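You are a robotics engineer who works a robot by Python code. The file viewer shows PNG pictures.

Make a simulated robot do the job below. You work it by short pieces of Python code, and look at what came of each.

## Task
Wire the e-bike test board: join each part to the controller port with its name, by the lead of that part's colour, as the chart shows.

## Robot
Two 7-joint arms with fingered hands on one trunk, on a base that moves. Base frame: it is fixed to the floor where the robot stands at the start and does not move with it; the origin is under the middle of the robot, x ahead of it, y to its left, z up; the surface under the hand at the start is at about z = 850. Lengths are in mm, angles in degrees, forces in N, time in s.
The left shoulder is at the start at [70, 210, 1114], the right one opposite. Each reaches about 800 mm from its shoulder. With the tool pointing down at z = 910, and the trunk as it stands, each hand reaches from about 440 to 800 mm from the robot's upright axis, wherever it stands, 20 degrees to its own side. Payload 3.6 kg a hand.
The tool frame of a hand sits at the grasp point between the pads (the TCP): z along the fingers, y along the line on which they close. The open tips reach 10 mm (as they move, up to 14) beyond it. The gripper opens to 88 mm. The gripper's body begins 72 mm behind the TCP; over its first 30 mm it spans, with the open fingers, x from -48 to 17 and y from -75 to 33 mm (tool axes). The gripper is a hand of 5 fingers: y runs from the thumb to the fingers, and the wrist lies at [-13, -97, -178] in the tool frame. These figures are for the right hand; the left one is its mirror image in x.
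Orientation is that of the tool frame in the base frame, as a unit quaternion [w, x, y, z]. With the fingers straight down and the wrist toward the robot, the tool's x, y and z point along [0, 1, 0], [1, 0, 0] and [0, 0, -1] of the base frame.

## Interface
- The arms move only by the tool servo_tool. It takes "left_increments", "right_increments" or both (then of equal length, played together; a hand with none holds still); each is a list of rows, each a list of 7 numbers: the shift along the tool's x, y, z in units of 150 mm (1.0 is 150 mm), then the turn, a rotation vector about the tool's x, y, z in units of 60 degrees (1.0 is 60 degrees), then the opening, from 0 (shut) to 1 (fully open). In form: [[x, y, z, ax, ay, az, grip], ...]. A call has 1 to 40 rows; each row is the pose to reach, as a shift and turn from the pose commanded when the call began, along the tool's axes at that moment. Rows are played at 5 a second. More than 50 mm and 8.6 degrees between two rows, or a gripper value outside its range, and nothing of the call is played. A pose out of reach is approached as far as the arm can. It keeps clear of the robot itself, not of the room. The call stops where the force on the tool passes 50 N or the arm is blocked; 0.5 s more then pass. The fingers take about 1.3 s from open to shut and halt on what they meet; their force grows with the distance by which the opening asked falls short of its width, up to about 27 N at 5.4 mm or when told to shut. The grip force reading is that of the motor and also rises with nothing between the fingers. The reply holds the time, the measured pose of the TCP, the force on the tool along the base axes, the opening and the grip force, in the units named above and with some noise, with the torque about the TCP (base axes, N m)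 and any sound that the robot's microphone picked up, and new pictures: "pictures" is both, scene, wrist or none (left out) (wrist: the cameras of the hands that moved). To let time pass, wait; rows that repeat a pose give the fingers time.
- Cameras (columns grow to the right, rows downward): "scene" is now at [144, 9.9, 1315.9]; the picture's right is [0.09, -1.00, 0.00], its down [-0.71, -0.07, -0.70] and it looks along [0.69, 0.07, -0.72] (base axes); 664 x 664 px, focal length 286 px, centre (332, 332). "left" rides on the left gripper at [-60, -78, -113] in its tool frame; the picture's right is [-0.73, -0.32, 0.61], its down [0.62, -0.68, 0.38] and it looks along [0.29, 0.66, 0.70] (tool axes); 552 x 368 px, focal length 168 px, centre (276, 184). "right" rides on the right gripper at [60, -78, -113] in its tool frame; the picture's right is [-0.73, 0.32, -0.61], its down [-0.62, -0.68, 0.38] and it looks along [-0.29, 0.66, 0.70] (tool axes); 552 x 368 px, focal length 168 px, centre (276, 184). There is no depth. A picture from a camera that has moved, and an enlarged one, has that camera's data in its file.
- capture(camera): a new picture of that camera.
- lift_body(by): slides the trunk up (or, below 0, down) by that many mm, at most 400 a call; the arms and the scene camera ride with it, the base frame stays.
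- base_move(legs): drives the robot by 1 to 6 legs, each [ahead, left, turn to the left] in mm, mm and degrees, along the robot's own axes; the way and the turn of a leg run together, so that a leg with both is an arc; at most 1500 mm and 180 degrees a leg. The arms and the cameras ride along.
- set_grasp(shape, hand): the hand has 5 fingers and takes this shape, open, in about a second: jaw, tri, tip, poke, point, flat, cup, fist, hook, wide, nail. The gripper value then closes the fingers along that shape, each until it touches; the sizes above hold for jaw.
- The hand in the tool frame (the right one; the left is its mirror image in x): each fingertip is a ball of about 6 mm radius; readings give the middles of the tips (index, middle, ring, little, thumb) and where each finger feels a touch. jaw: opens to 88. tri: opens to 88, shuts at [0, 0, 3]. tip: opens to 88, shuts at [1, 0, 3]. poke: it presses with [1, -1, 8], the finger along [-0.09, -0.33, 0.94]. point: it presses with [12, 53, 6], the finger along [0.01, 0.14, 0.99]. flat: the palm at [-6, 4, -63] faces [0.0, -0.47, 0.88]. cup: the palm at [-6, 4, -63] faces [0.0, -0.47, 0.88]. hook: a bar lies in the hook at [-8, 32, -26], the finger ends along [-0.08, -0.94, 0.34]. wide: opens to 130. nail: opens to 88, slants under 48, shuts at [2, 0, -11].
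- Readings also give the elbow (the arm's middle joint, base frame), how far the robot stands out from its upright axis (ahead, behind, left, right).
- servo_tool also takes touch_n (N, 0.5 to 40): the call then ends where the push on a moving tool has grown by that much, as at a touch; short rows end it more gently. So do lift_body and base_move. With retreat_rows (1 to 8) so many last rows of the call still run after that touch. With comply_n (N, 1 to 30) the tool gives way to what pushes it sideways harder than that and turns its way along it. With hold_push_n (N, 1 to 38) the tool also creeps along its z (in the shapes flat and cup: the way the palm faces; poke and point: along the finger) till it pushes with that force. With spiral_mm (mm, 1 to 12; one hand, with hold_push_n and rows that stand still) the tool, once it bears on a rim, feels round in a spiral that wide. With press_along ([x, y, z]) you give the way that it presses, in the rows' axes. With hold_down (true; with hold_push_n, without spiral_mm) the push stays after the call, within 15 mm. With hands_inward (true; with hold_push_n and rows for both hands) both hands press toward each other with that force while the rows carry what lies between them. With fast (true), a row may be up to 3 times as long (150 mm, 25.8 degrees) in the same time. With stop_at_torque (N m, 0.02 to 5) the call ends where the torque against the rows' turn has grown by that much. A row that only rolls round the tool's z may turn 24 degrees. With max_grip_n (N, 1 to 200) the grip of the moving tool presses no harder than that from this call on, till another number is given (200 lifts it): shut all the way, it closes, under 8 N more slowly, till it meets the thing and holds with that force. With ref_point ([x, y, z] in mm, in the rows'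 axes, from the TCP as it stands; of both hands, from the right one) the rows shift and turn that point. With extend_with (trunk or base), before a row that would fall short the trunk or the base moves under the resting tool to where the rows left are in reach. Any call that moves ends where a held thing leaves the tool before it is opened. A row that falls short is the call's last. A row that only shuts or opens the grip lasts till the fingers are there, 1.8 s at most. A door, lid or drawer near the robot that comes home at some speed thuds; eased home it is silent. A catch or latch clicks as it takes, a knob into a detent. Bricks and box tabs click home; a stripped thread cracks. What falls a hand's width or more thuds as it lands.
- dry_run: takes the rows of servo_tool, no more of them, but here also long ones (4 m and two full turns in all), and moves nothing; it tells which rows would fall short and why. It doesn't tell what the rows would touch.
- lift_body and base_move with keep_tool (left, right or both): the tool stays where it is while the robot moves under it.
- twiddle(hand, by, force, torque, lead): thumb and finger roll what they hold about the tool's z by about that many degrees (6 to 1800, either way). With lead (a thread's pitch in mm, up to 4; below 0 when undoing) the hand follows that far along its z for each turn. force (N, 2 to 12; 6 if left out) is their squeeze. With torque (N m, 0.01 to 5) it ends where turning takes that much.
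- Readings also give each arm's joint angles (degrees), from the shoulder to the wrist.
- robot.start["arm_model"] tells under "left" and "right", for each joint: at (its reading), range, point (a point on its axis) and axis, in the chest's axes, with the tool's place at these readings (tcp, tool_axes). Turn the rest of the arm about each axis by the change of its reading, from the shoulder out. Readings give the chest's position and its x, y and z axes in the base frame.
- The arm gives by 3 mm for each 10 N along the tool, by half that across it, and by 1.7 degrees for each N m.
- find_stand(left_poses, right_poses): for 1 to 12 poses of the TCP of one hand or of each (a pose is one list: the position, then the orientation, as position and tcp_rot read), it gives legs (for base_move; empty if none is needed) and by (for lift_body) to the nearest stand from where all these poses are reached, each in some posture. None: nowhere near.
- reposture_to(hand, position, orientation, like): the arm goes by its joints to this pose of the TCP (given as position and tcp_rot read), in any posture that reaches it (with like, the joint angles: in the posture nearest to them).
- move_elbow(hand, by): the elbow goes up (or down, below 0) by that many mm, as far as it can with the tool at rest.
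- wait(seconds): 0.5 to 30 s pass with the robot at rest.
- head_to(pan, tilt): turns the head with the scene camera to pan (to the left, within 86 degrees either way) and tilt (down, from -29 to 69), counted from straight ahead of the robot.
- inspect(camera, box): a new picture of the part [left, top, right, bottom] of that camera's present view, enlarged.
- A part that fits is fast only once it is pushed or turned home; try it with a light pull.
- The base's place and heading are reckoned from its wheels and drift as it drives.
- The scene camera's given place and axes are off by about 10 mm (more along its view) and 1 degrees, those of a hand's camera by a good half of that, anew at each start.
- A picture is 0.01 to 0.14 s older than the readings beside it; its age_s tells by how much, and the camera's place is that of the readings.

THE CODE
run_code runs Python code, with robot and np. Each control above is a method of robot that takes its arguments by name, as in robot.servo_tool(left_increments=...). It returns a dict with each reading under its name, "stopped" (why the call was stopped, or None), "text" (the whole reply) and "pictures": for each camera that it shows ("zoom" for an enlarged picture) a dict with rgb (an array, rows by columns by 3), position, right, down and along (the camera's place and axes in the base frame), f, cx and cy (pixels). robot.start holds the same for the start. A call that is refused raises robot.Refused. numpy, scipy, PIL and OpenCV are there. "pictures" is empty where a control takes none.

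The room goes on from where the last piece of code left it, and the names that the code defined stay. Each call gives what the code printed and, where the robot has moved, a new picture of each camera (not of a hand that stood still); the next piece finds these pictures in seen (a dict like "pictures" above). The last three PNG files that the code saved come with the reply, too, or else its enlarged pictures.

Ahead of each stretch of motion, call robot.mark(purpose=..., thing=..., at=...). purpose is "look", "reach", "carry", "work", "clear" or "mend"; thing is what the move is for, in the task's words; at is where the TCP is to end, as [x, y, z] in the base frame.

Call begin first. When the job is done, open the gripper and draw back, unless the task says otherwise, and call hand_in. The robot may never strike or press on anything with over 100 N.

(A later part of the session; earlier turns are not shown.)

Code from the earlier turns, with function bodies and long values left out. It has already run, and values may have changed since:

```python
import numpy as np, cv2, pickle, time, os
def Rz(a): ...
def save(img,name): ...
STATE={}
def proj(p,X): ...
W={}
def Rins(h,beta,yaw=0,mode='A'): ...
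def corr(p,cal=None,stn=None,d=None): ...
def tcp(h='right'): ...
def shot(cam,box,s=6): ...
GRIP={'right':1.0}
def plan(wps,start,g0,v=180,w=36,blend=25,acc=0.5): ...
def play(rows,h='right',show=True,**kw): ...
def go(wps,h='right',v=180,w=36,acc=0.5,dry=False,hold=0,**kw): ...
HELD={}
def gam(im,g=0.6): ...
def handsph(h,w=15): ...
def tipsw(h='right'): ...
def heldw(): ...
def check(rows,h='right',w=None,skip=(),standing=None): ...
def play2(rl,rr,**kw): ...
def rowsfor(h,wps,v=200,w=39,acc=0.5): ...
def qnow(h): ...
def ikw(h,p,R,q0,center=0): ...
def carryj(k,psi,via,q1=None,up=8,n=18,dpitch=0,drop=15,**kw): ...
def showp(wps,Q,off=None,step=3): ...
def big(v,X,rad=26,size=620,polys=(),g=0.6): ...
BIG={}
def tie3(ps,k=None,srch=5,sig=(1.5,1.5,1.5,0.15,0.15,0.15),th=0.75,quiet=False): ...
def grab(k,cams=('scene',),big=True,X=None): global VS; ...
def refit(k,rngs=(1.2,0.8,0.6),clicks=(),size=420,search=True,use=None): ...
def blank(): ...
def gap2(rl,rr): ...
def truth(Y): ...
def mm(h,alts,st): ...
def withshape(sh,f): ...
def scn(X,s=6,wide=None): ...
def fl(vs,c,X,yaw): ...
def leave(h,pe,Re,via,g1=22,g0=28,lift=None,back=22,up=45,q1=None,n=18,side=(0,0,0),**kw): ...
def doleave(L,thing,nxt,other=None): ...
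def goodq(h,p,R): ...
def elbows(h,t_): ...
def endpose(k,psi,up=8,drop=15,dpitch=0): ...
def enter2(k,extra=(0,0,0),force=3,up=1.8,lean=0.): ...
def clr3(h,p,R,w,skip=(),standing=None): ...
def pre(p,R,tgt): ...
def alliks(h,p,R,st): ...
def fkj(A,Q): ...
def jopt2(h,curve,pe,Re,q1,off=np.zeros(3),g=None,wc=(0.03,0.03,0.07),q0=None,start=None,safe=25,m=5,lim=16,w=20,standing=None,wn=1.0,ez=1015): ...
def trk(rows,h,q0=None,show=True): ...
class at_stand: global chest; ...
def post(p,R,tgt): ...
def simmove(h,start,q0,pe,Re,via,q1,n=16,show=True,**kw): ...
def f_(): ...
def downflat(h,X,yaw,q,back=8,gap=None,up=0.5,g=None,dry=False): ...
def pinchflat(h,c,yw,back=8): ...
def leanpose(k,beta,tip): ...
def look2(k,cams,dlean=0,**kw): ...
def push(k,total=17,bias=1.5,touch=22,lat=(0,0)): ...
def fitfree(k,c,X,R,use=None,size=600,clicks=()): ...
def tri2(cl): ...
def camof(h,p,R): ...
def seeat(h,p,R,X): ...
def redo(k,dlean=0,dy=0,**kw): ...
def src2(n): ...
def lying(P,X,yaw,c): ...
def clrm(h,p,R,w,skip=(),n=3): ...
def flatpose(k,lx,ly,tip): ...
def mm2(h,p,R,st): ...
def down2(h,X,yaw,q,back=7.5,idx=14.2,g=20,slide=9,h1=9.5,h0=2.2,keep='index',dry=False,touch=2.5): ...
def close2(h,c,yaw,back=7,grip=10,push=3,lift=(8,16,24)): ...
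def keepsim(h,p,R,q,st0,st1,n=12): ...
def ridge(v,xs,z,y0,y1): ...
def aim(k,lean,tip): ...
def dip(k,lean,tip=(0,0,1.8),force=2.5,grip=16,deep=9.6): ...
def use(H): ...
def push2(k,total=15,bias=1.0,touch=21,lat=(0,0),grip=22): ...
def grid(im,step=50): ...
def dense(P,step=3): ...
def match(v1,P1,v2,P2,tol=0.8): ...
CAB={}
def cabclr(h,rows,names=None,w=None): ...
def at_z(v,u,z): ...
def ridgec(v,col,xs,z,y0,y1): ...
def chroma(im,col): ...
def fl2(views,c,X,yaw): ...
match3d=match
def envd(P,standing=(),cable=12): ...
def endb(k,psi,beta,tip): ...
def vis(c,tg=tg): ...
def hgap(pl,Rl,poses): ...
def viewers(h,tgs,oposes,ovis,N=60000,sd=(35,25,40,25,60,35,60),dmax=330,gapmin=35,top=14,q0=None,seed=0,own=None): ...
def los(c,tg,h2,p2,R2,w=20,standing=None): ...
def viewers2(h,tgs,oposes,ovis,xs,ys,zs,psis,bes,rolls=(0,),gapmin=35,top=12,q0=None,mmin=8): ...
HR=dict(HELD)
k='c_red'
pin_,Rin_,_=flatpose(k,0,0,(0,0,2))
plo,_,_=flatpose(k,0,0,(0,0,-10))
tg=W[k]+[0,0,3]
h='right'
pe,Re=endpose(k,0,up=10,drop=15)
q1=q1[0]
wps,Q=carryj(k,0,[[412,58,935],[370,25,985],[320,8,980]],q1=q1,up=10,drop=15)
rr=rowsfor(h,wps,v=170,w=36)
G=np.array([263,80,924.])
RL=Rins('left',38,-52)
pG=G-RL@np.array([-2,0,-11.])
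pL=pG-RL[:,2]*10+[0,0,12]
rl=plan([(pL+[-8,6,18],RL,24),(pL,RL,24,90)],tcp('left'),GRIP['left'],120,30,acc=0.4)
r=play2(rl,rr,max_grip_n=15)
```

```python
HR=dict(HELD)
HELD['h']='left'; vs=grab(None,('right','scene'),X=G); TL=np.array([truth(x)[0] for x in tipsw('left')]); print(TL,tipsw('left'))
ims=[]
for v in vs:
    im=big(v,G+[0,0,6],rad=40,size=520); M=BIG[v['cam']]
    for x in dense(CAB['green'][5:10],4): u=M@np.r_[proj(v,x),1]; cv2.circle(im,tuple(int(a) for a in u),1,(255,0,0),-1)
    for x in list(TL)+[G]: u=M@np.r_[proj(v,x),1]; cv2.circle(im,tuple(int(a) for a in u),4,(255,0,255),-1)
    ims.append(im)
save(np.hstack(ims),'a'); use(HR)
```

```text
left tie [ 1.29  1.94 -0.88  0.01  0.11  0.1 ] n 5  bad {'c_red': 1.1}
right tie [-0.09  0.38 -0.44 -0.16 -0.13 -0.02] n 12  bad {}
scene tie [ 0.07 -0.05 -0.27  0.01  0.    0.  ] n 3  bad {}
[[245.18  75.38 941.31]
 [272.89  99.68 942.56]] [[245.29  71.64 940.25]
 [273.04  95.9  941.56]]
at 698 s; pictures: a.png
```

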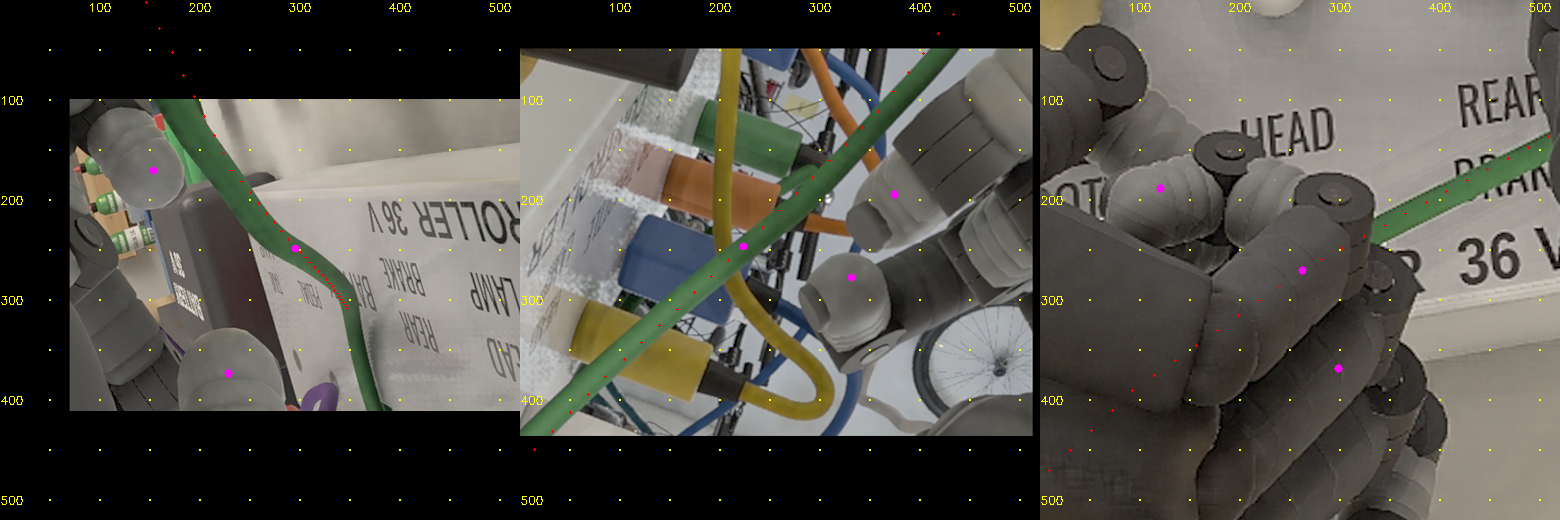

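```python
h='right'; pr_,Rr_,_=flatpose(k,-2,0,(-5,0,27)); p,R=tcp(h)
rr=plan([(p+[1,0,14],R,0,60),(pr_,Rr_,0,50)],(p,R),0,60,15,acc=0.3); t_=trk(rr,h)
pl,Rl=tcp('left'); d=G+Rl[:,2]*1.0-TL.mean(0); rl=plan([(pl+d,Rl,24)],(pl,Rl),GRIP['left'],45,30,acc=0.3); rl+=[(pl+d,Rl,0)]; t_=trk(rl,'left'); gap2(rl,rr); print(len(rl),len(rr),d)
robot.mark(purpose='reach',thing='green lead lying across the BATTERY port (left hand); red plug lifted over the purple lead',at=[float(x) for x in pl+d])
r=play2(rl,rr,max_grip_n=14); print(r['left_fingertips'],r.get('left_touch'))
Xw,Rw=look2(k,('scene','left'),size=520,rngs=(3.0,2.0,1.4,1.0,0.6))
```

```text
rows 6 err 0.0 margins [15, 13, 13, 14, 15, 15] end [45, 46, -120, 129, -60, -59, 24] min elbow z 1140 max step 4
rows 5 err 0.0 margins [19, 20, 22, 22, 22] end [63, 48, -122, 122, -5, -1, -19] min elbow z 1199 max step 1
hands gap 11
5 6 [  4.45  -8.15 -18.55]
t 699.5 stop  | p [268.9  67.4 918.5] F [-0.8, -0.5, 0.4] w 3.0 g 0.1 q [63, 48, -122, 122, -5, -1, -19]
t 699.5 stop  | p [303.4   9.  955.1] F [-0.4, -0.5, -0.9] w 14.9 g 6.4 q [50, 44, -126, 129, -60, -62, 27]
   > right_touch: [[0.1, 8.9, 3.5], -, -, -, [-0.3, -9.4, 2.3]]
[[-2.7, 4.5, -10.3], [7.1, -2.8, -39.8], [20.0, -6.3, -47.0], [30.0, -6.7, -51.7], [-2.0, -11.2, -11.3]] None
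right tie [ 0.2   1.05  0.36 -0.01 -0.1   0.09] n 11  bad {'c_pink': 0.9}
scene tie [ 0.04 -0.03 -0.1   0.01  0.   -0.  ] n 3  bad {}
left tie [ 0.88  3.1  -0.77 -0.02  0.04  0.05] n 2  bad {}
pts [('r', 0, 43), ('r', 1, 31), ('s', 0, 13), ('l', 0, 4)] shift [0.78 0.46 0.08] sd tip [0.76 0.55 0.37] sd ang [0.88 1.39]
held: pitch 19.5 skew 2.1 pinch (h,side,fwd) [ 4.    0.16 -9.29]
TIP-HOLE [-6.39  2.53 25.92] lean xy deg [-0.42  2.43] wide [-0.01  1.    0.04]
at 700 s; pictures: scene, right, left, a.png
```

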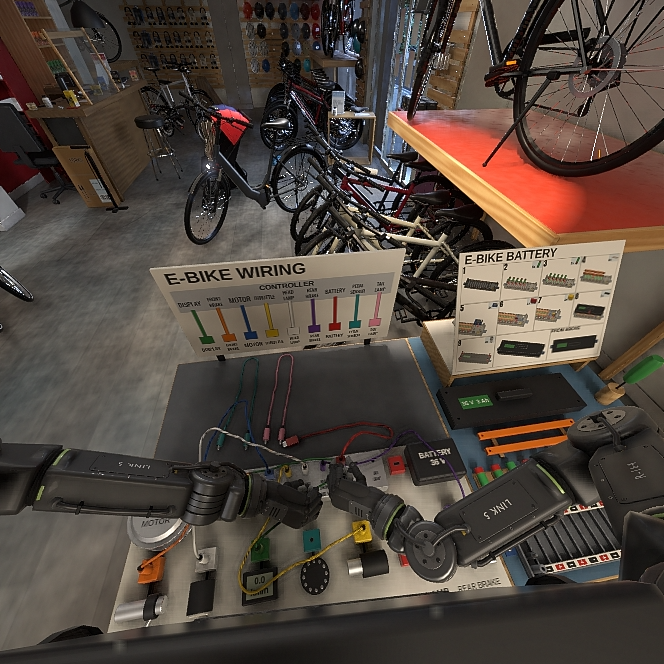

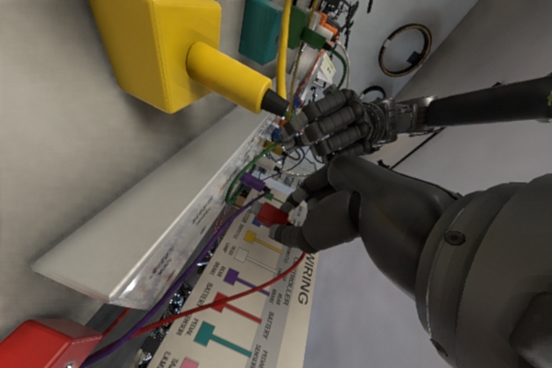

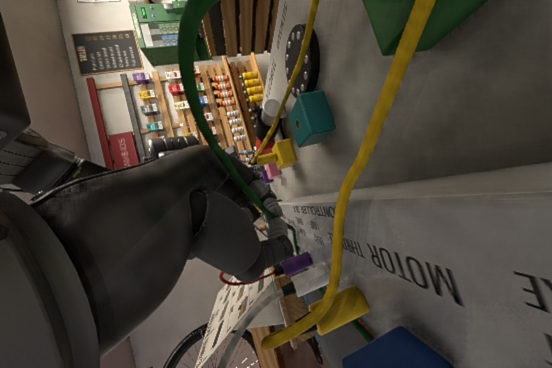

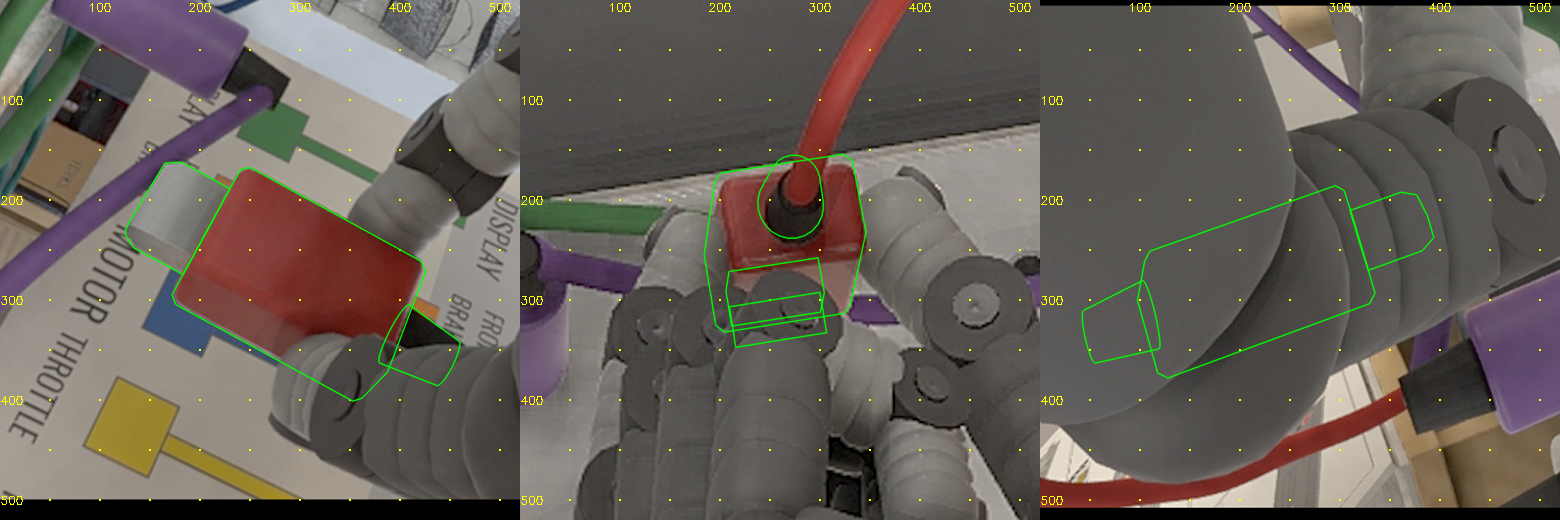

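```python
HR=dict(HELD)
zr=shot('right',[60,90,330,368],4); zr['good']=tie3([zr],None,sig=(1.5,1.5,1.5,.15,.15,.15)); ZR=corr(zr)
ZS=scn(np.array([345,-30,890.]),s=4)
zl=shot('left',[200,140,340,290],6); 
save(grid(ZR['rgb']),'a'); save(grid(ZS['rgb']),'b'); save(gam(zl['rgb']),'c')
```

```text
right tie [ 0.17  1.12  0.51 -0.02 -0.09  0.08] n 19  bad {}
scene tie [ 0.05 -0.04 -0.15  0.01 -0.   -0.01] n 3  bad {}
at 700 s; pictures: a.png, b.png, c.png
```

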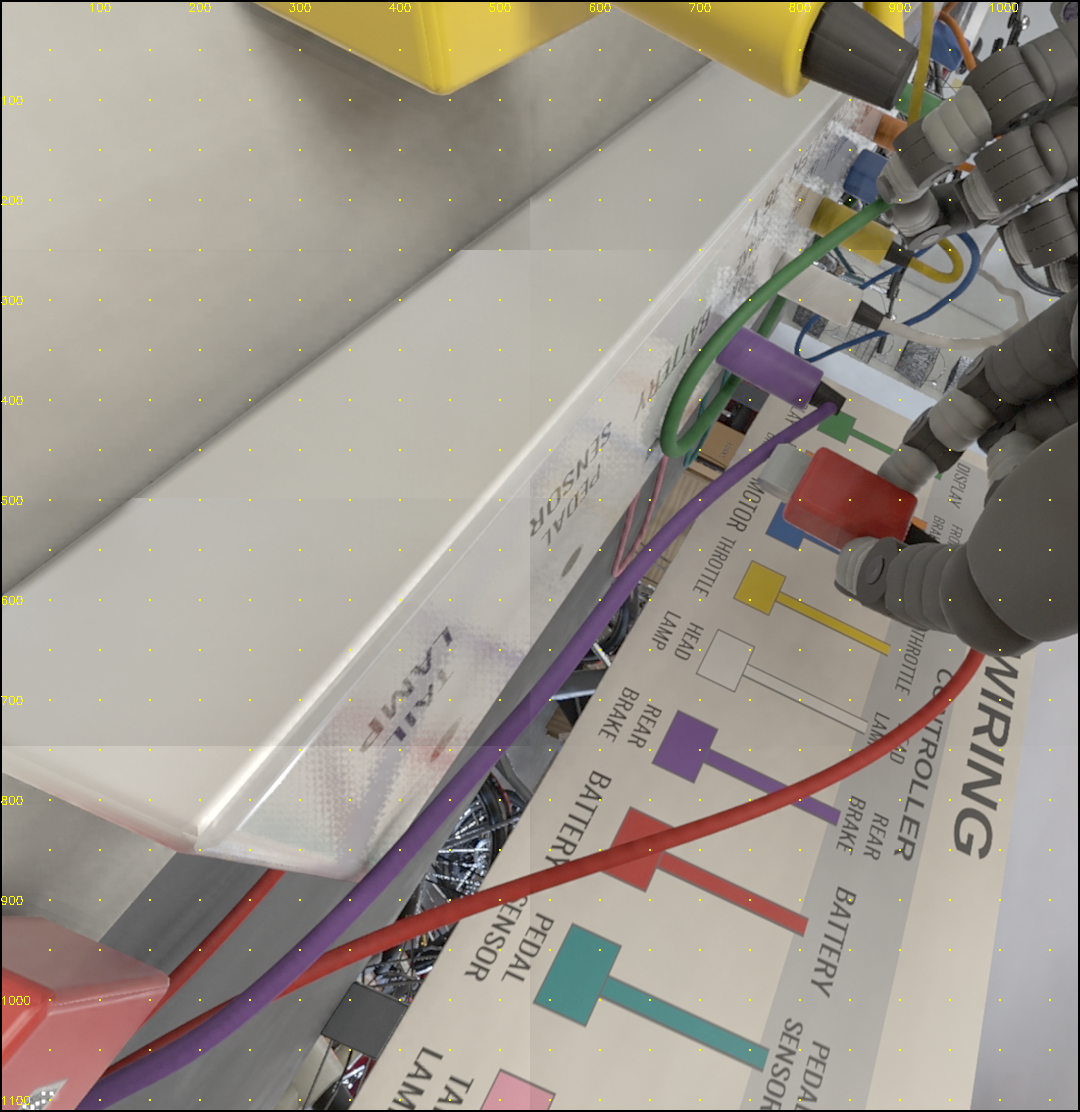

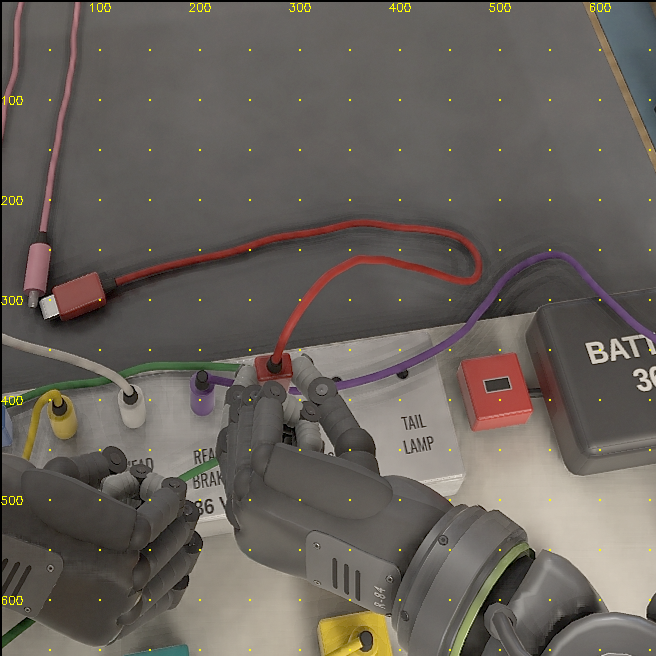

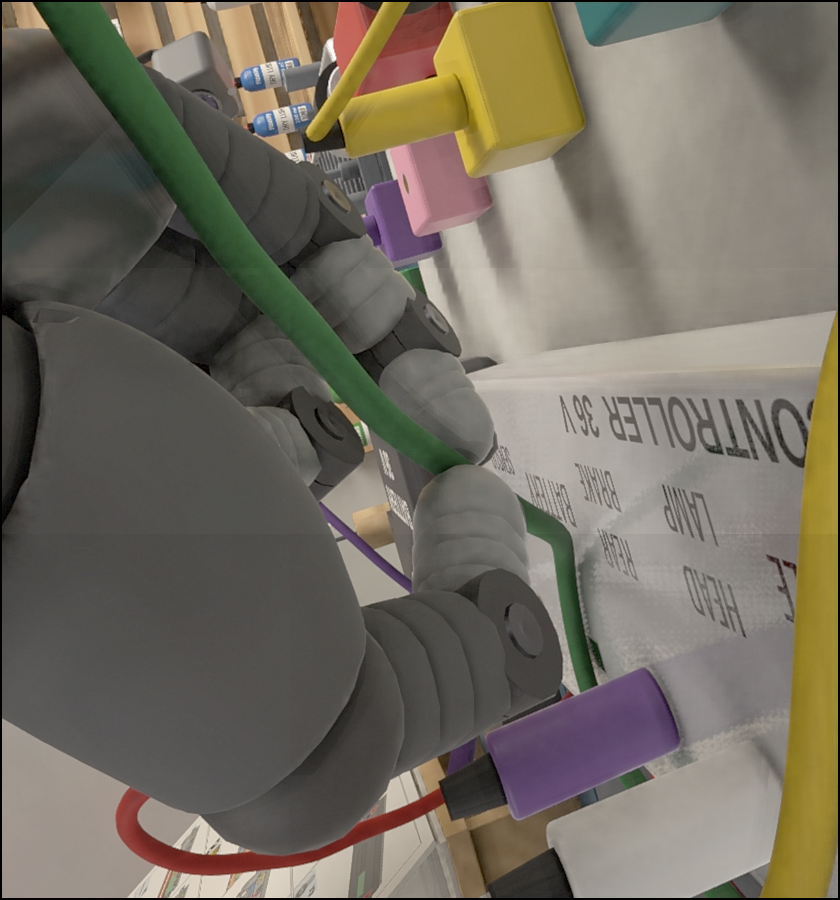

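```python
Pp=[(215,380),(235,384),(300,391),(345,385),(400,367),(450,340),(490,300),(530,262),(560,257)]
Rp=[(838,403),(780,445),(700,505),(620,590),(550,685),(470,780),(380,875),(290,965),(200,1045),(100,1100)]
for u,m in zip(Pp,match3d(ZS,np.array(Pp,float),ZR,np.array(Rp,float),1.5)): print(u,m)
print(heldw()[0],W['c_red'],W['c_teal'],W['c_pink']); blank()
```

```text
(215, 380) [[315, 38, 929]]
(235, 384) [[313, 28, 926]]
(300, 391) [[308, -5, 914]]
(345, 385) [[310, -29, 908]]
(400, 367) [[315, -61, 904]]
(450, 340) [[329, -94, 894]]
(490, 300) []
(530, 262) []
(560, 257) []
[308.87  10.7  945.34] [315.09   9.17 895.84] [314.99 -26.82 895.81] [314.91 -62.89 895.81]
at 700 s; pictures: a.png
```

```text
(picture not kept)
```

```python
h='right'; use(HR); p,R=tcp(h)
for lx in (0,-3,-5):
    a,b,_=flatpose(k,lx,0,(0,0,-10)); print(lx,np.degrees(np.arcsin(-b[2,2])).round(1),clr3(h,a,b,16,skip=(k,)))
def fp(tip,lx=-4): return flatpose(k,lx,0,tip)[:2]
rr=plan([(*fp((-12,1,29),-1),0,40),(*fp((-15,0,20),-3),0,45),(*fp((-14,0,7)),0,45),(*fp((1,0,5)),0,35),(*fp((0,0,3.5)),0,25)],(p,R),0,45,15,acc=0.3); rr+=rr[-1:]; t_=trk(rr,h)
pl,Rl=tcp('left'); rl=[(pl,Rl,0)]+plan([(pl+[-13,25,9],Rl,0)],(pl,Rl),0,45,30,acc=0.3); t_=trk(rl,'left'); gap2(rl,rr); cabclr('left',rl,['white','yellow','blue'],w=4)
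robot.mark(purpose='carry',thing='red plug to the controller port BATTERY, the left hand holding the green lead aside',at=[float(x) for x in rr[-1][0]])
r=play2(rl,rr,max_grip_n=16); print(r['right_fingertips'],r['left_fingertips'])
Xw,Rw=look2(k,('scene','left'),size=520,rngs=(3.0,2.0,1.4,1.0,0.6))
```

```text
0 19.5 [(5.0, 'tail', 69), (6.4, 'c_purple', 4), (12.1, 'b_pink', 69)]
-3 16.5 [(-1.9, 'tail', 69), (7.3, 'b_pink', 69), (7.6, 'c_purple', 4)]
-5 14.5 [(-6.0, 'tail', 69), (4.9, 'b_pink', 69), (5.4, 'p_yellow', 66)]
rows 9 err 0.0 margins [15, 15, 17, 19, 20, 21, 21, 22, 22] end [39, 45, -115, 122, -66, -57, 23] min elbow z 1121 max step 2
rows 6 err 0.0 margins [22, 22, 21, 20, 19, 18] end [64, 54, -124, 126, -6, 0, -20] min elbow z 1199 max step 1
hands gap 11
cables [(6.4, 'white', 'row', 5, 'sph', 69, [237.0, 270.0, 968.0]), (22.5, 'yellow', 'row', 5, 'sph', 17, [285.0, 139.0, 914.0]), (46.0, 'blue', 'row', 5, 'sph', 18, [316.0, 154.0, 935.0])]
t 701.9 stop  | p [255.3  92.4 927.2] F [0.5, -0.5, 0.4] w 0.0 g 15.7 q [64, 54, -124, 126, -6, 0, -20]
t 701.9 stop  | p [305.6   9.7 932.7] F [0.6, -0.4, -0.1] w 15.6 g 7.4 q [43, 43, -121, 122, -66, -61, 26]
   > right_touch: [[0.4, 8.8, 2.4], -, -, -, [-0.4, -9.1, 2.0]]
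[[0.6, 13.0, 2.8], [-7.3, -2.2, -50.5], [-22.2, -3.2, -55.1], [-31.6, -5.1, -59.1], [-0.7, -13.4, 2.2]] [[-3.5, 3.3, -10.2], [7.3, -0.5, -48.5], [20.7, -3.8, -54.9], [31.2, -5.9, -60.1], [-2.5, -8.8, -11.4]]
right tie [ 0.08  0.91  0.14 -0.12 -0.08 -0.  ] n 8  bad {}
scene tie [ 0.09 -0.03 -0.25  0.01  0.    0.  ] n 6  bad {}
left tie [ 1.19  2.56 -0.21  0.04  0.05  0.26] n 3  bad {}
pts [('r', 0, 46), ('r', 1, 24), ('s', 0, 11), ('l', 0, 31), ('l', 1, 18)] shift [0.94 0.3  0.45] sd tip [0.19 0.4  0.2 ] sd ang [0.63 0.48]
held: pitch 19.5 skew -0.7 pinch (h,side,fwd) [ 3.34 -0.33 -9.94]
TIP-HOLE [ 0.02 -0.16  3.47] lean xy deg [ 4.24 -2.69] wide [ 0.05  1.   -0.04]
at 702 s; pictures: scene, right, left, a.png
```

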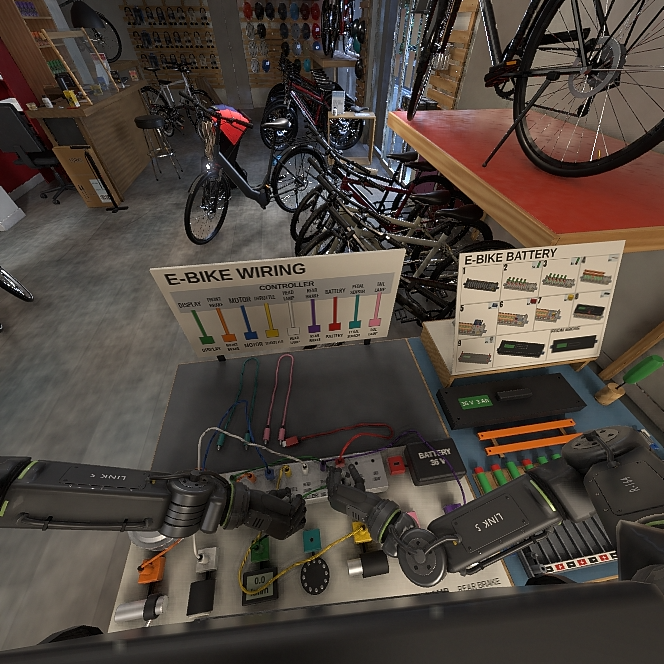

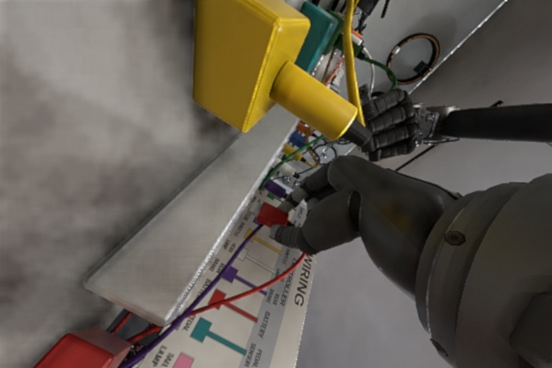

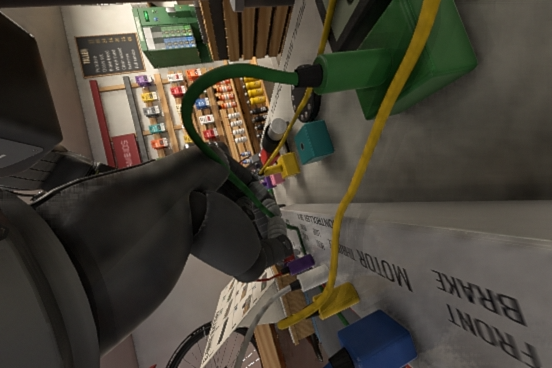

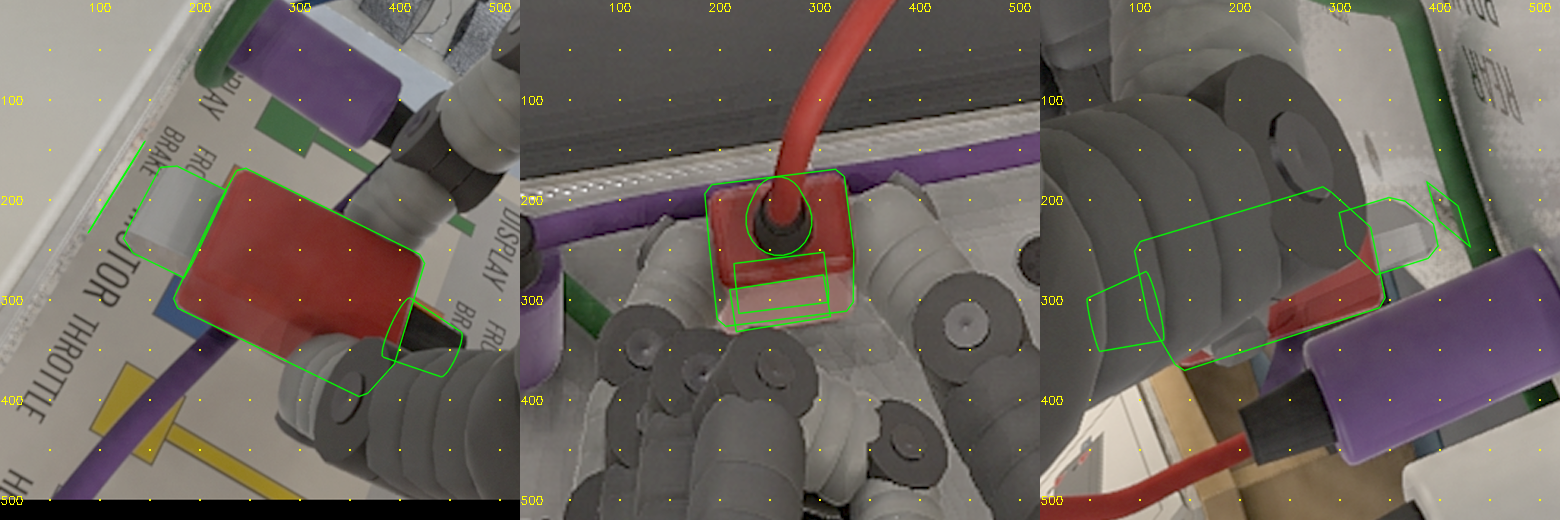

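```python
HR=dict(HELD); a,b,_=flatpose(k,1,0,(0,0,2.0)); print(np.degrees(np.arcsin(-b[2,2])))
r=go([(a,b,0)],h,v=40,w=15,acc=0.2,hold=1,max_grip_n=16)
Xw,Rw=look2(k,('scene','left'),size=520,rngs=(2.0,1.4,1.0,0.6))
```

```text
20.59561090308676
t 703.0 stop  | p [310.5   6.2 929.4] F [0.6, -0.5, 0.1] w 13.9 g 7.3 q [46, 46, -121, 124, -64, -54, 31]
   > right_touch: [[0.9, 8.6, 2.8], -, -, -, [1.2, -8.5, 3.0]]
right tie [-0.86  0.86 -0.45 -0.06 -0.11 -0.01] n 10  bad {}
scene tie [ 0.07 -0.05 -0.21  0.01  0.   -0.  ] n 5  bad {}
left tie [ 1.87  2.25 -0.53 -0.02  0.09 -0.  ] n 3  bad {}
pts [('r', 0, 42), ('r', 1, 33), ('s', 0, 6), ('l', 0, 33), ('l', 1, 27)] shift [-0.02 -0.08  0.21] sd tip [0.18 0.42 0.17] sd ang [0.62 0.52]
held: pitch 19.9 skew 1.8 pinch (h,side,fwd) [ 3.66  0.25 -9.71]
TIP-HOLE [-0.33  0.08  0.45] lean xy deg [-0.68  2.46] wide [-0.02  1.    0.04]
at 703 s; pictures: scene, right, a.png
```

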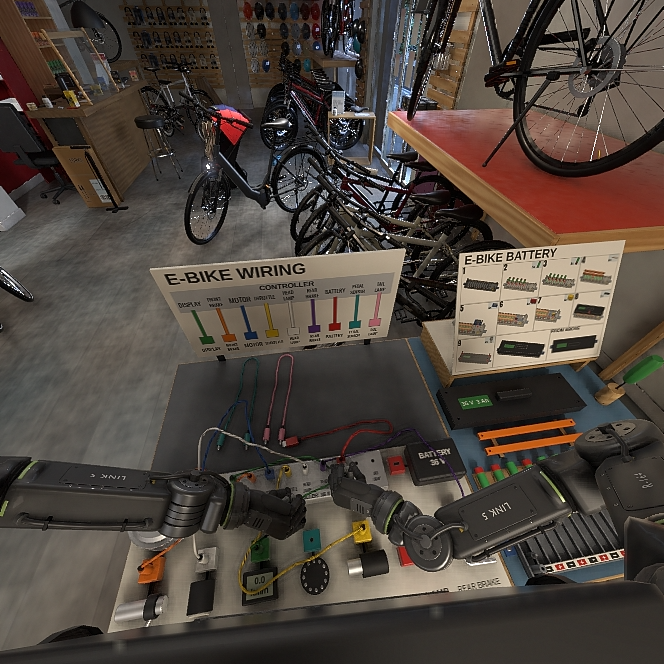

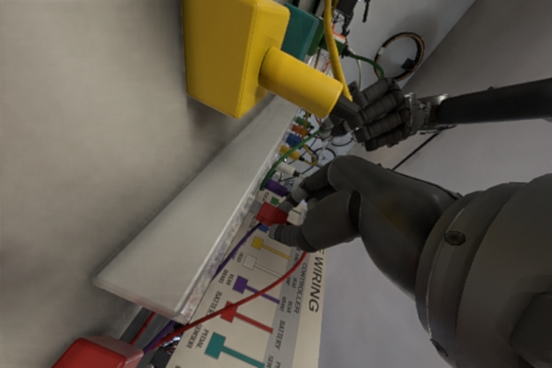

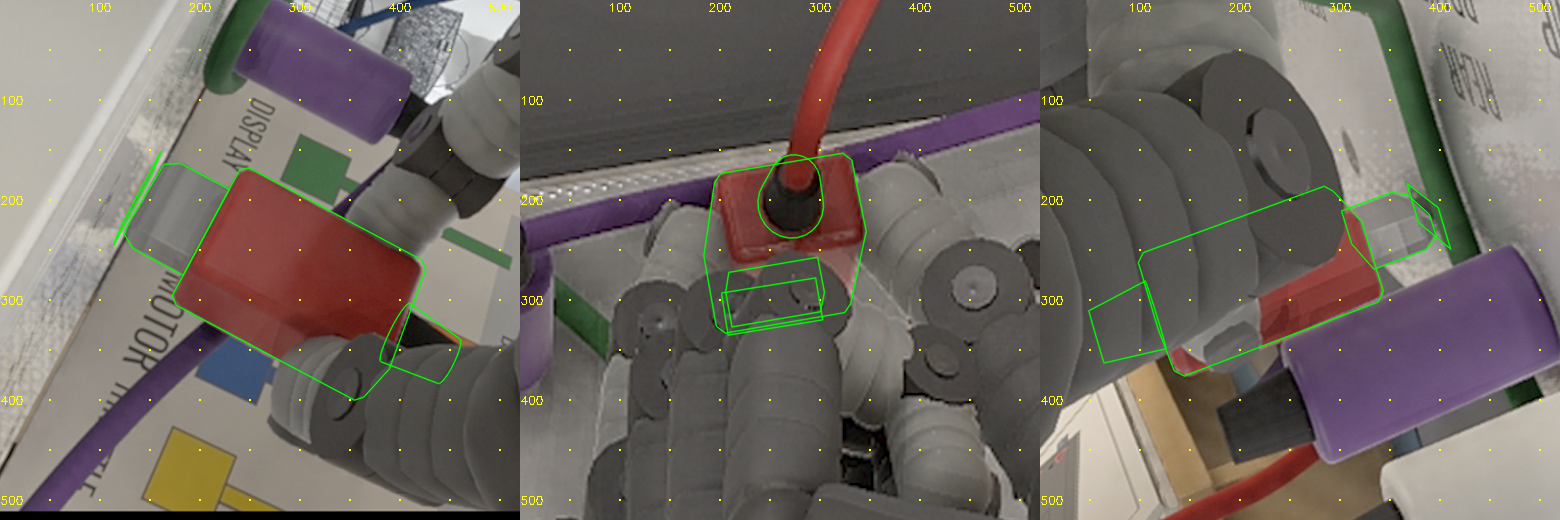

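```python
HR=dict(HELD); p,R=tcp(h); pu=p+[0.3,0,0.3]
robot.mark(purpose='work',thing='red plug into the controller port BATTERY',at=[float(x) for x in pu-[0,0,11]])
rows=[(pu,R,0)]+[(pu+[0,min(1,d/6)*0.6,-d],R,0) for d in np.linspace(0,7.5,6)[1:]]
r=play(rows,h,touch_n=2.5,max_grip_n=16); print('went',p-tcp(h)[0],r[h+'_fingertips'][0],r[h+'_fingertips'][4])
Xw,Rw=look2(k,('scene','left'),size=520,rngs=(2.0,1.4,1.0,0.6))
```

```text
t 704.7 stop stopped in row 6 (right hand): the force on the tool changed by as much as  | p [310.6   6.9 925.4] F [0.2, 0.2, -0.3] w 15.0 g 9.6 q [46, 45, -121, 123, -64, -54, 31]
   > right_touch: [[-0.3, 8.9, 3.8], -, -, -, [0.8, -8.8, 1.8]]
went [-0.1 -0.7  4. ] [-0.1, 12.7, 3.1] [1.1, -12.5, 1.3]
right tie [-0.07  1.3   0.18 -0.13 -0.13 -0.09] n 9  bad {}
scene tie [ 0.06 -0.05 -0.2   0.    0.01 -0.  ] n 5  bad {}
left tie [ 1.58  2.43 -0.37 -0.01  0.06  0.12] n 3  bad {}
pts [('r', 0, 41), ('r', 1, 25), ('s', 0, 8), ('l', 0, 30), ('l', 1, 12)] shift [-0.06  0.31  0.91] sd tip [0.21 0.4  0.15] sd ang [0.6  0.62]
held: pitch 19.9 skew 2.7 pinch (h,side,fwd) [ 3.65  0.19 -9.84]
TIP-HOLE [-0.23  0.89 -2.3 ] lean xy deg [-0.88  3.34] wide [-0.06  1.    0.06]
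at 705 s; pictures: scene, right, a.png
```

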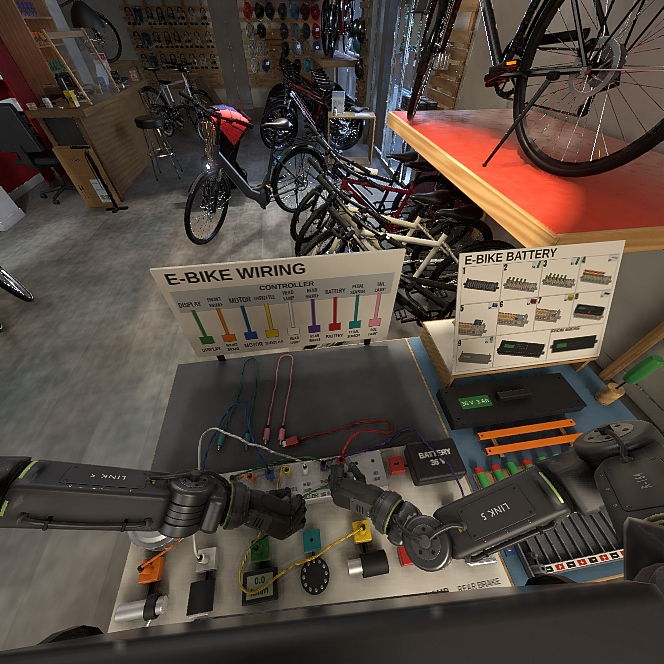

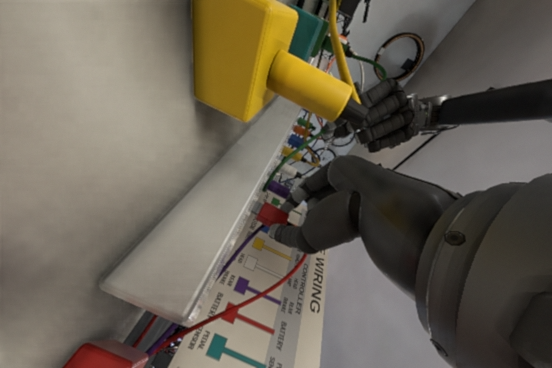

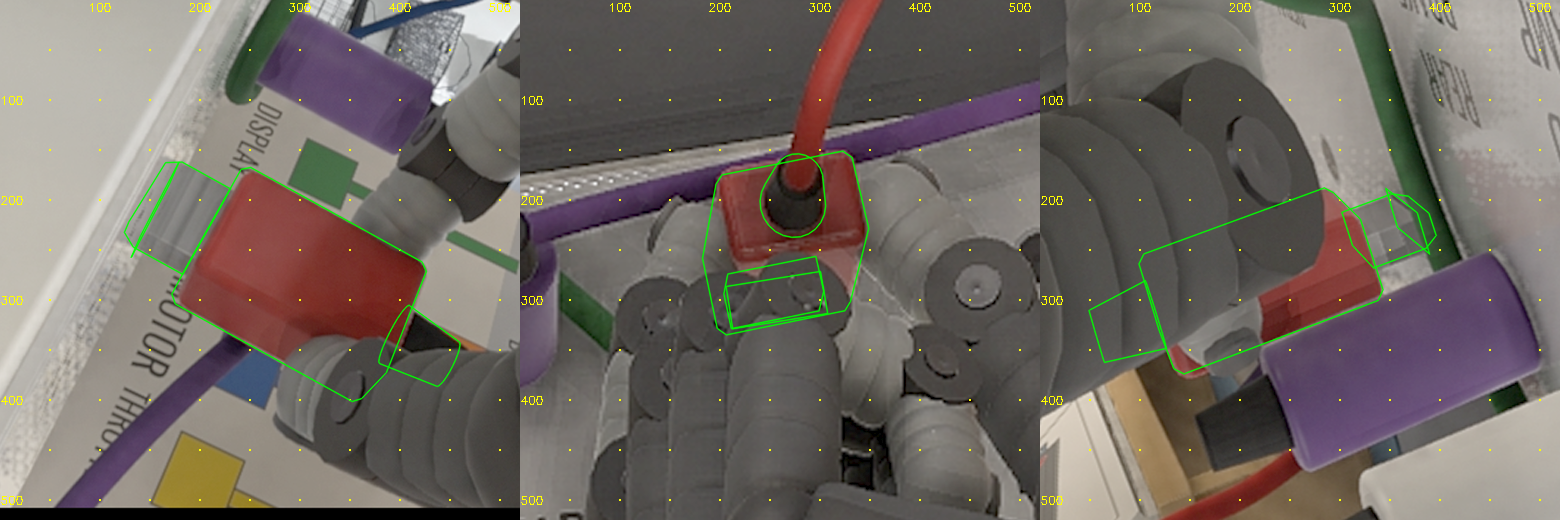

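```python
HR=dict(HELD); p,R=tcp(h)
rows=[(p+np.array([0.2,1.2,0])*u-[0,0,d],R,0) for u,d in ((0.4,0.5),(0.8,1.7),(1,3.2),(1,4.7),(1,6))]
r=play(rows,h,touch_n=6,max_grip_n=17); print('went',p-tcp(h)[0],r[h+'_fingertips'][0],r[h+'_fingertips'][4])
Xw,Rw=look2(k,('scene','left'),size=520,rngs=(2.0,1.4,1.0,0.6))
print([((np.array(t)-HELD['Xin'])@HELD['Rin']).round(1) for t in STATE['right_touch'] if t is not None])
```

```text
t 706.4 stop stopped in row 5 (right hand): the force on the tool changed by as much as  | p [310.6   9.7 924. ] F [-0.8, -0.3, 0.7] w 14.7 g 15.8 q [45, 45, -120, 122, -64, -54, 31]
   > right_touch: [[-0.1, 8.4, 2.8], -, -, -, [-0.8, -8.7, 1.8]]
went [ 0.09 -2.8   1.4 ] [0.1, 11.8, 3.0] [-1.0, -13.0, 1.7]
right tie [ 0.01  1.15  0.43 -0.03 -0.15 -0.1 ] n 9  bad {}
scene tie [ 0.08 -0.02 -0.24  0.01  0.01  0.  ] n 6  bad {}
left tie [ 1.17  2.55 -0.28  0.03  0.02  0.28] n 3  bad {}
pts [('r', 0, 39), ('r', 1, 27), ('s', 0, 6), ('l', 0, 20), ('l', 1, 15)] shift [0.83 0.28 1.05] sd tip [0.22 0.46 0.21] sd ang [0.68 0.55]
held: pitch 16.3 skew -2.1 pinch (h,side,fwd) [  3.71   0.04 -11.51]
TIP-HOLE [-0.5  -0.43 -4.54] lean xy deg [-4.06 -1.43] wide [-0.11  0.99 -0.02]
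[array([  2.8,   9. , -11.4]), array([  4.7,  -8. , -11.7])]
at 706 s; pictures: scene, a.png
```

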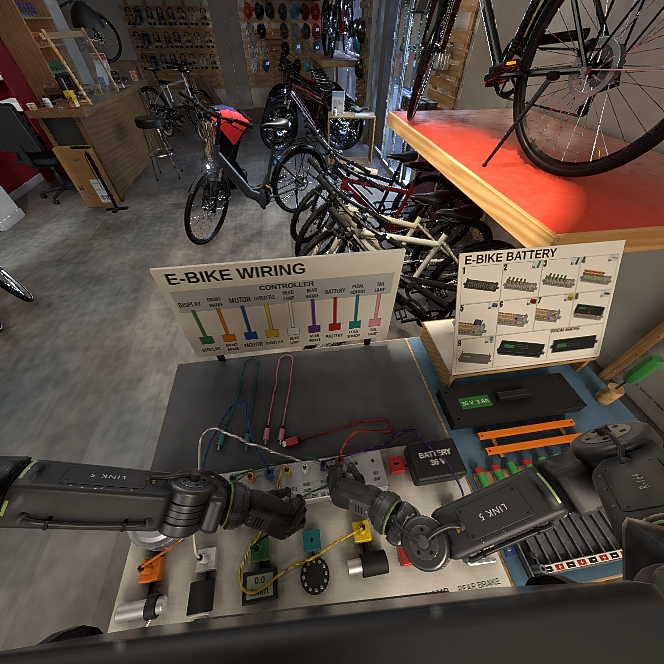

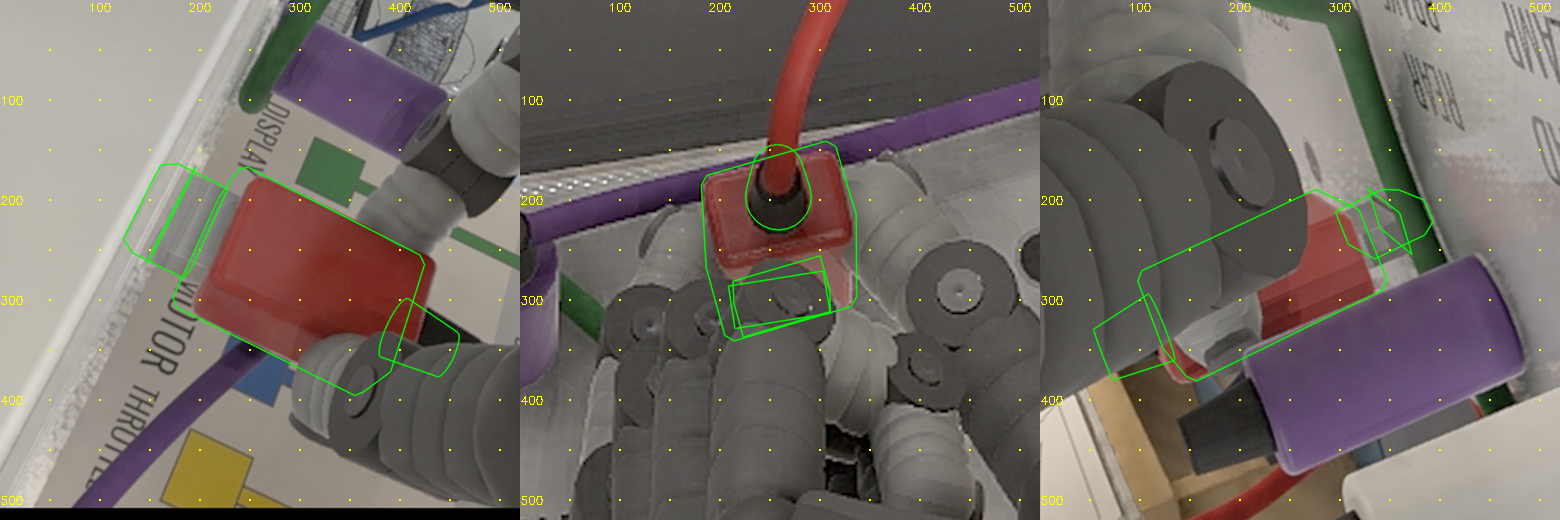

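```python
HELD['X0']=HELD['Xin']-HELD['Rin'][:,2]*2.0; HELD['R0']=HELD['Rin'].copy()
Xw,Rw=refit(k,search=False,size=520,rngs=(1.2,0.8,0.6))
print([((np.array(t)-HELD['Xin'])@HELD['Rin']).round(1) for t in STATE['right_touch'] if t is not None],[((np.array(STATE['right_fingertips'][i])-HELD['Xin'])@HELD['Rin']).round(1) for i in (0,4)])
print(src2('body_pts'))
save(np.hstack([big(VS[0],W[k]+[0,0,6],rad=15,size=520),big(VS[1],Xw-Rw[:,2]*10,rad=20,size=520),big(VS[2],W[k]+[0,0,6],rad=15,size=520)]),'b')
```

```text
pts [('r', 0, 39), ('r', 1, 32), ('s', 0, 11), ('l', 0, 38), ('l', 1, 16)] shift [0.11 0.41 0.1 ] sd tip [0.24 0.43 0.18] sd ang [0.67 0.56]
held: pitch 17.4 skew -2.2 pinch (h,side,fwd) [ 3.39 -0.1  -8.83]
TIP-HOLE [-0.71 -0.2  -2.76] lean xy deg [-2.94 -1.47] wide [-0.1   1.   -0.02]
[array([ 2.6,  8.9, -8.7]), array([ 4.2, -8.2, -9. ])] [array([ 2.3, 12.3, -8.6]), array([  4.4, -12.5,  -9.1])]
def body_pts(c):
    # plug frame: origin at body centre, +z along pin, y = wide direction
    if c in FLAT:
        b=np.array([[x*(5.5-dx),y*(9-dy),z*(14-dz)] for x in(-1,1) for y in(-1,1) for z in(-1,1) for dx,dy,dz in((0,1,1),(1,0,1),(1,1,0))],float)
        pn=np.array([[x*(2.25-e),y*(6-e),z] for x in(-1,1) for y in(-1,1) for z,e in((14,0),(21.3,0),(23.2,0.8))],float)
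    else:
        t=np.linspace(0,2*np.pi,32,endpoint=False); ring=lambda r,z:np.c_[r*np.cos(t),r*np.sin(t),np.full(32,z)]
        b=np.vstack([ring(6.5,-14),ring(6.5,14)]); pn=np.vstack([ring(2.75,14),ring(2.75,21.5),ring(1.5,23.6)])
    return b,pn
at 706 s; pictures: a.png, b.png
```

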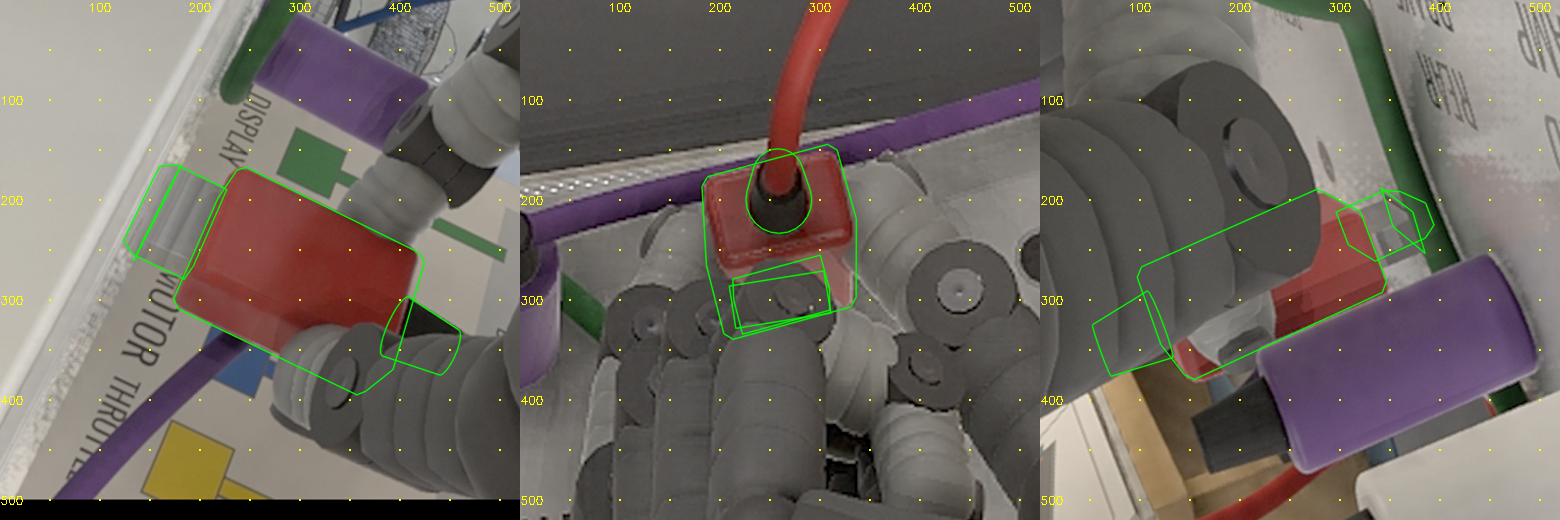

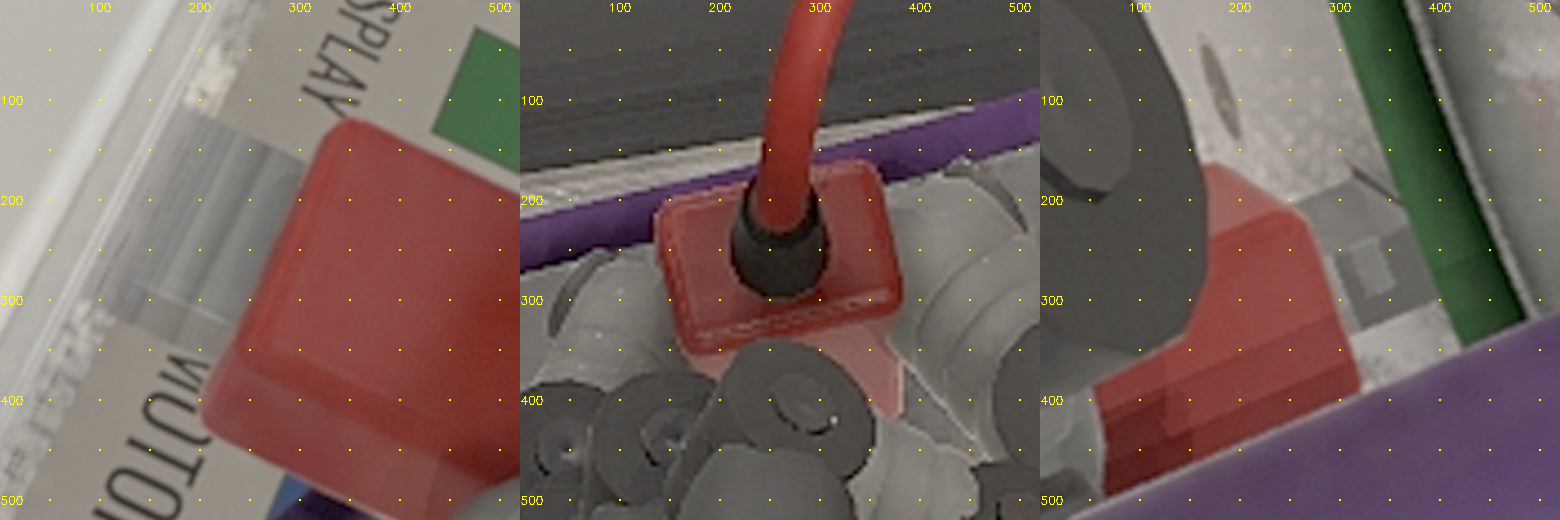

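```python
HR=dict(HELD); p,R=tcp(h); c0=Xw.copy()
def tw(u,d,dps=-4.5,lat=(-1.1,-0.9)):
    Q=Rz(dps*u); return (c0+Q@(p-c0)+np.r_[np.array(lat)*u,-d],Q@R,0)
rows=[tw(0.5,0.3),tw(1,1.0),tw(1,2.5),tw(1,4.2),tw(1,6),tw(1,7.8)]; t_=trk(rows,h); print(clr3(h,*tw(1,8)[:2],16,skip=(k,)))
r=play(rows,h,touch_n=9,max_grip_n=17); print('went',p-tcp(h)[0],r[h+'_fingertips'][0],r[h+'_fingertips'][4])
Xw,Rw=look2(k,('scene','left'),size=520,rngs=(2.6,2.0,1.4,1.0,0.6))
print([((np.array(t)-HELD['Xin'])@HELD['Rin']).round(1) for t in STATE['right_touch'] if t is not None])
```

```text
rows 6 err 0.0 margins [22, 22, 22, 23, 23, 23] end [38, 44, -114, 121, -63, -56, 28] min elbow z 1118 max step 2
[(-0.5, 'tail', 69), (4.8, 'c_purple', 4), (5.1, 'throttle', 69)]
t 708.0 stop  | p [307.9  10.  919.7] F [-1.1, 1.1, 8.9] w 14.6 g 16.9 q [42, 43, -119, 122, -63, -59, 30]
   > right_touch: [[0.0, 9.6, 3.3], -, -, -, [-2.0, -7.5, 1.5]]
went [ 2.7  -0.31  4.3 ] [-0.8, 12.7, 2.7] [-2.2, -11.8, 1.9]
right tie [-0.81  0.48  0.51 -0.1  -0.07 -0.02] n 9  bad {}
scene tie [ 0.06 -0.05 -0.2   0.    0.01 -0.  ] n 6  bad {}
left tie [ 1.69  2.35 -0.49 -0.04  0.05  0.07] n 3  bad {}
pts [('r', 0, 41), ('r', 1, 5), ('s', 0, 13), ('l', 0, 36), ('l', 1, 14)] shift [-0.44  0.56  0.71] sd tip [0.23 0.43 0.15] sd ang [0.69 0.51]
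held: pitch 22.3 skew -3.2 pinch (h,side,fwd) [ 3.5   0.03 -7.72]
TIP-HOLE [-0.66  0.5  -4.78] lean xy deg [ 1.8  -2.43] wide [-0.    1.   -0.04]
[array([ 2.9,  9.3, -6.5]), array([ 4.3, -7.9, -8. ])]
at 708 s; pictures: scene, right, a.png
```

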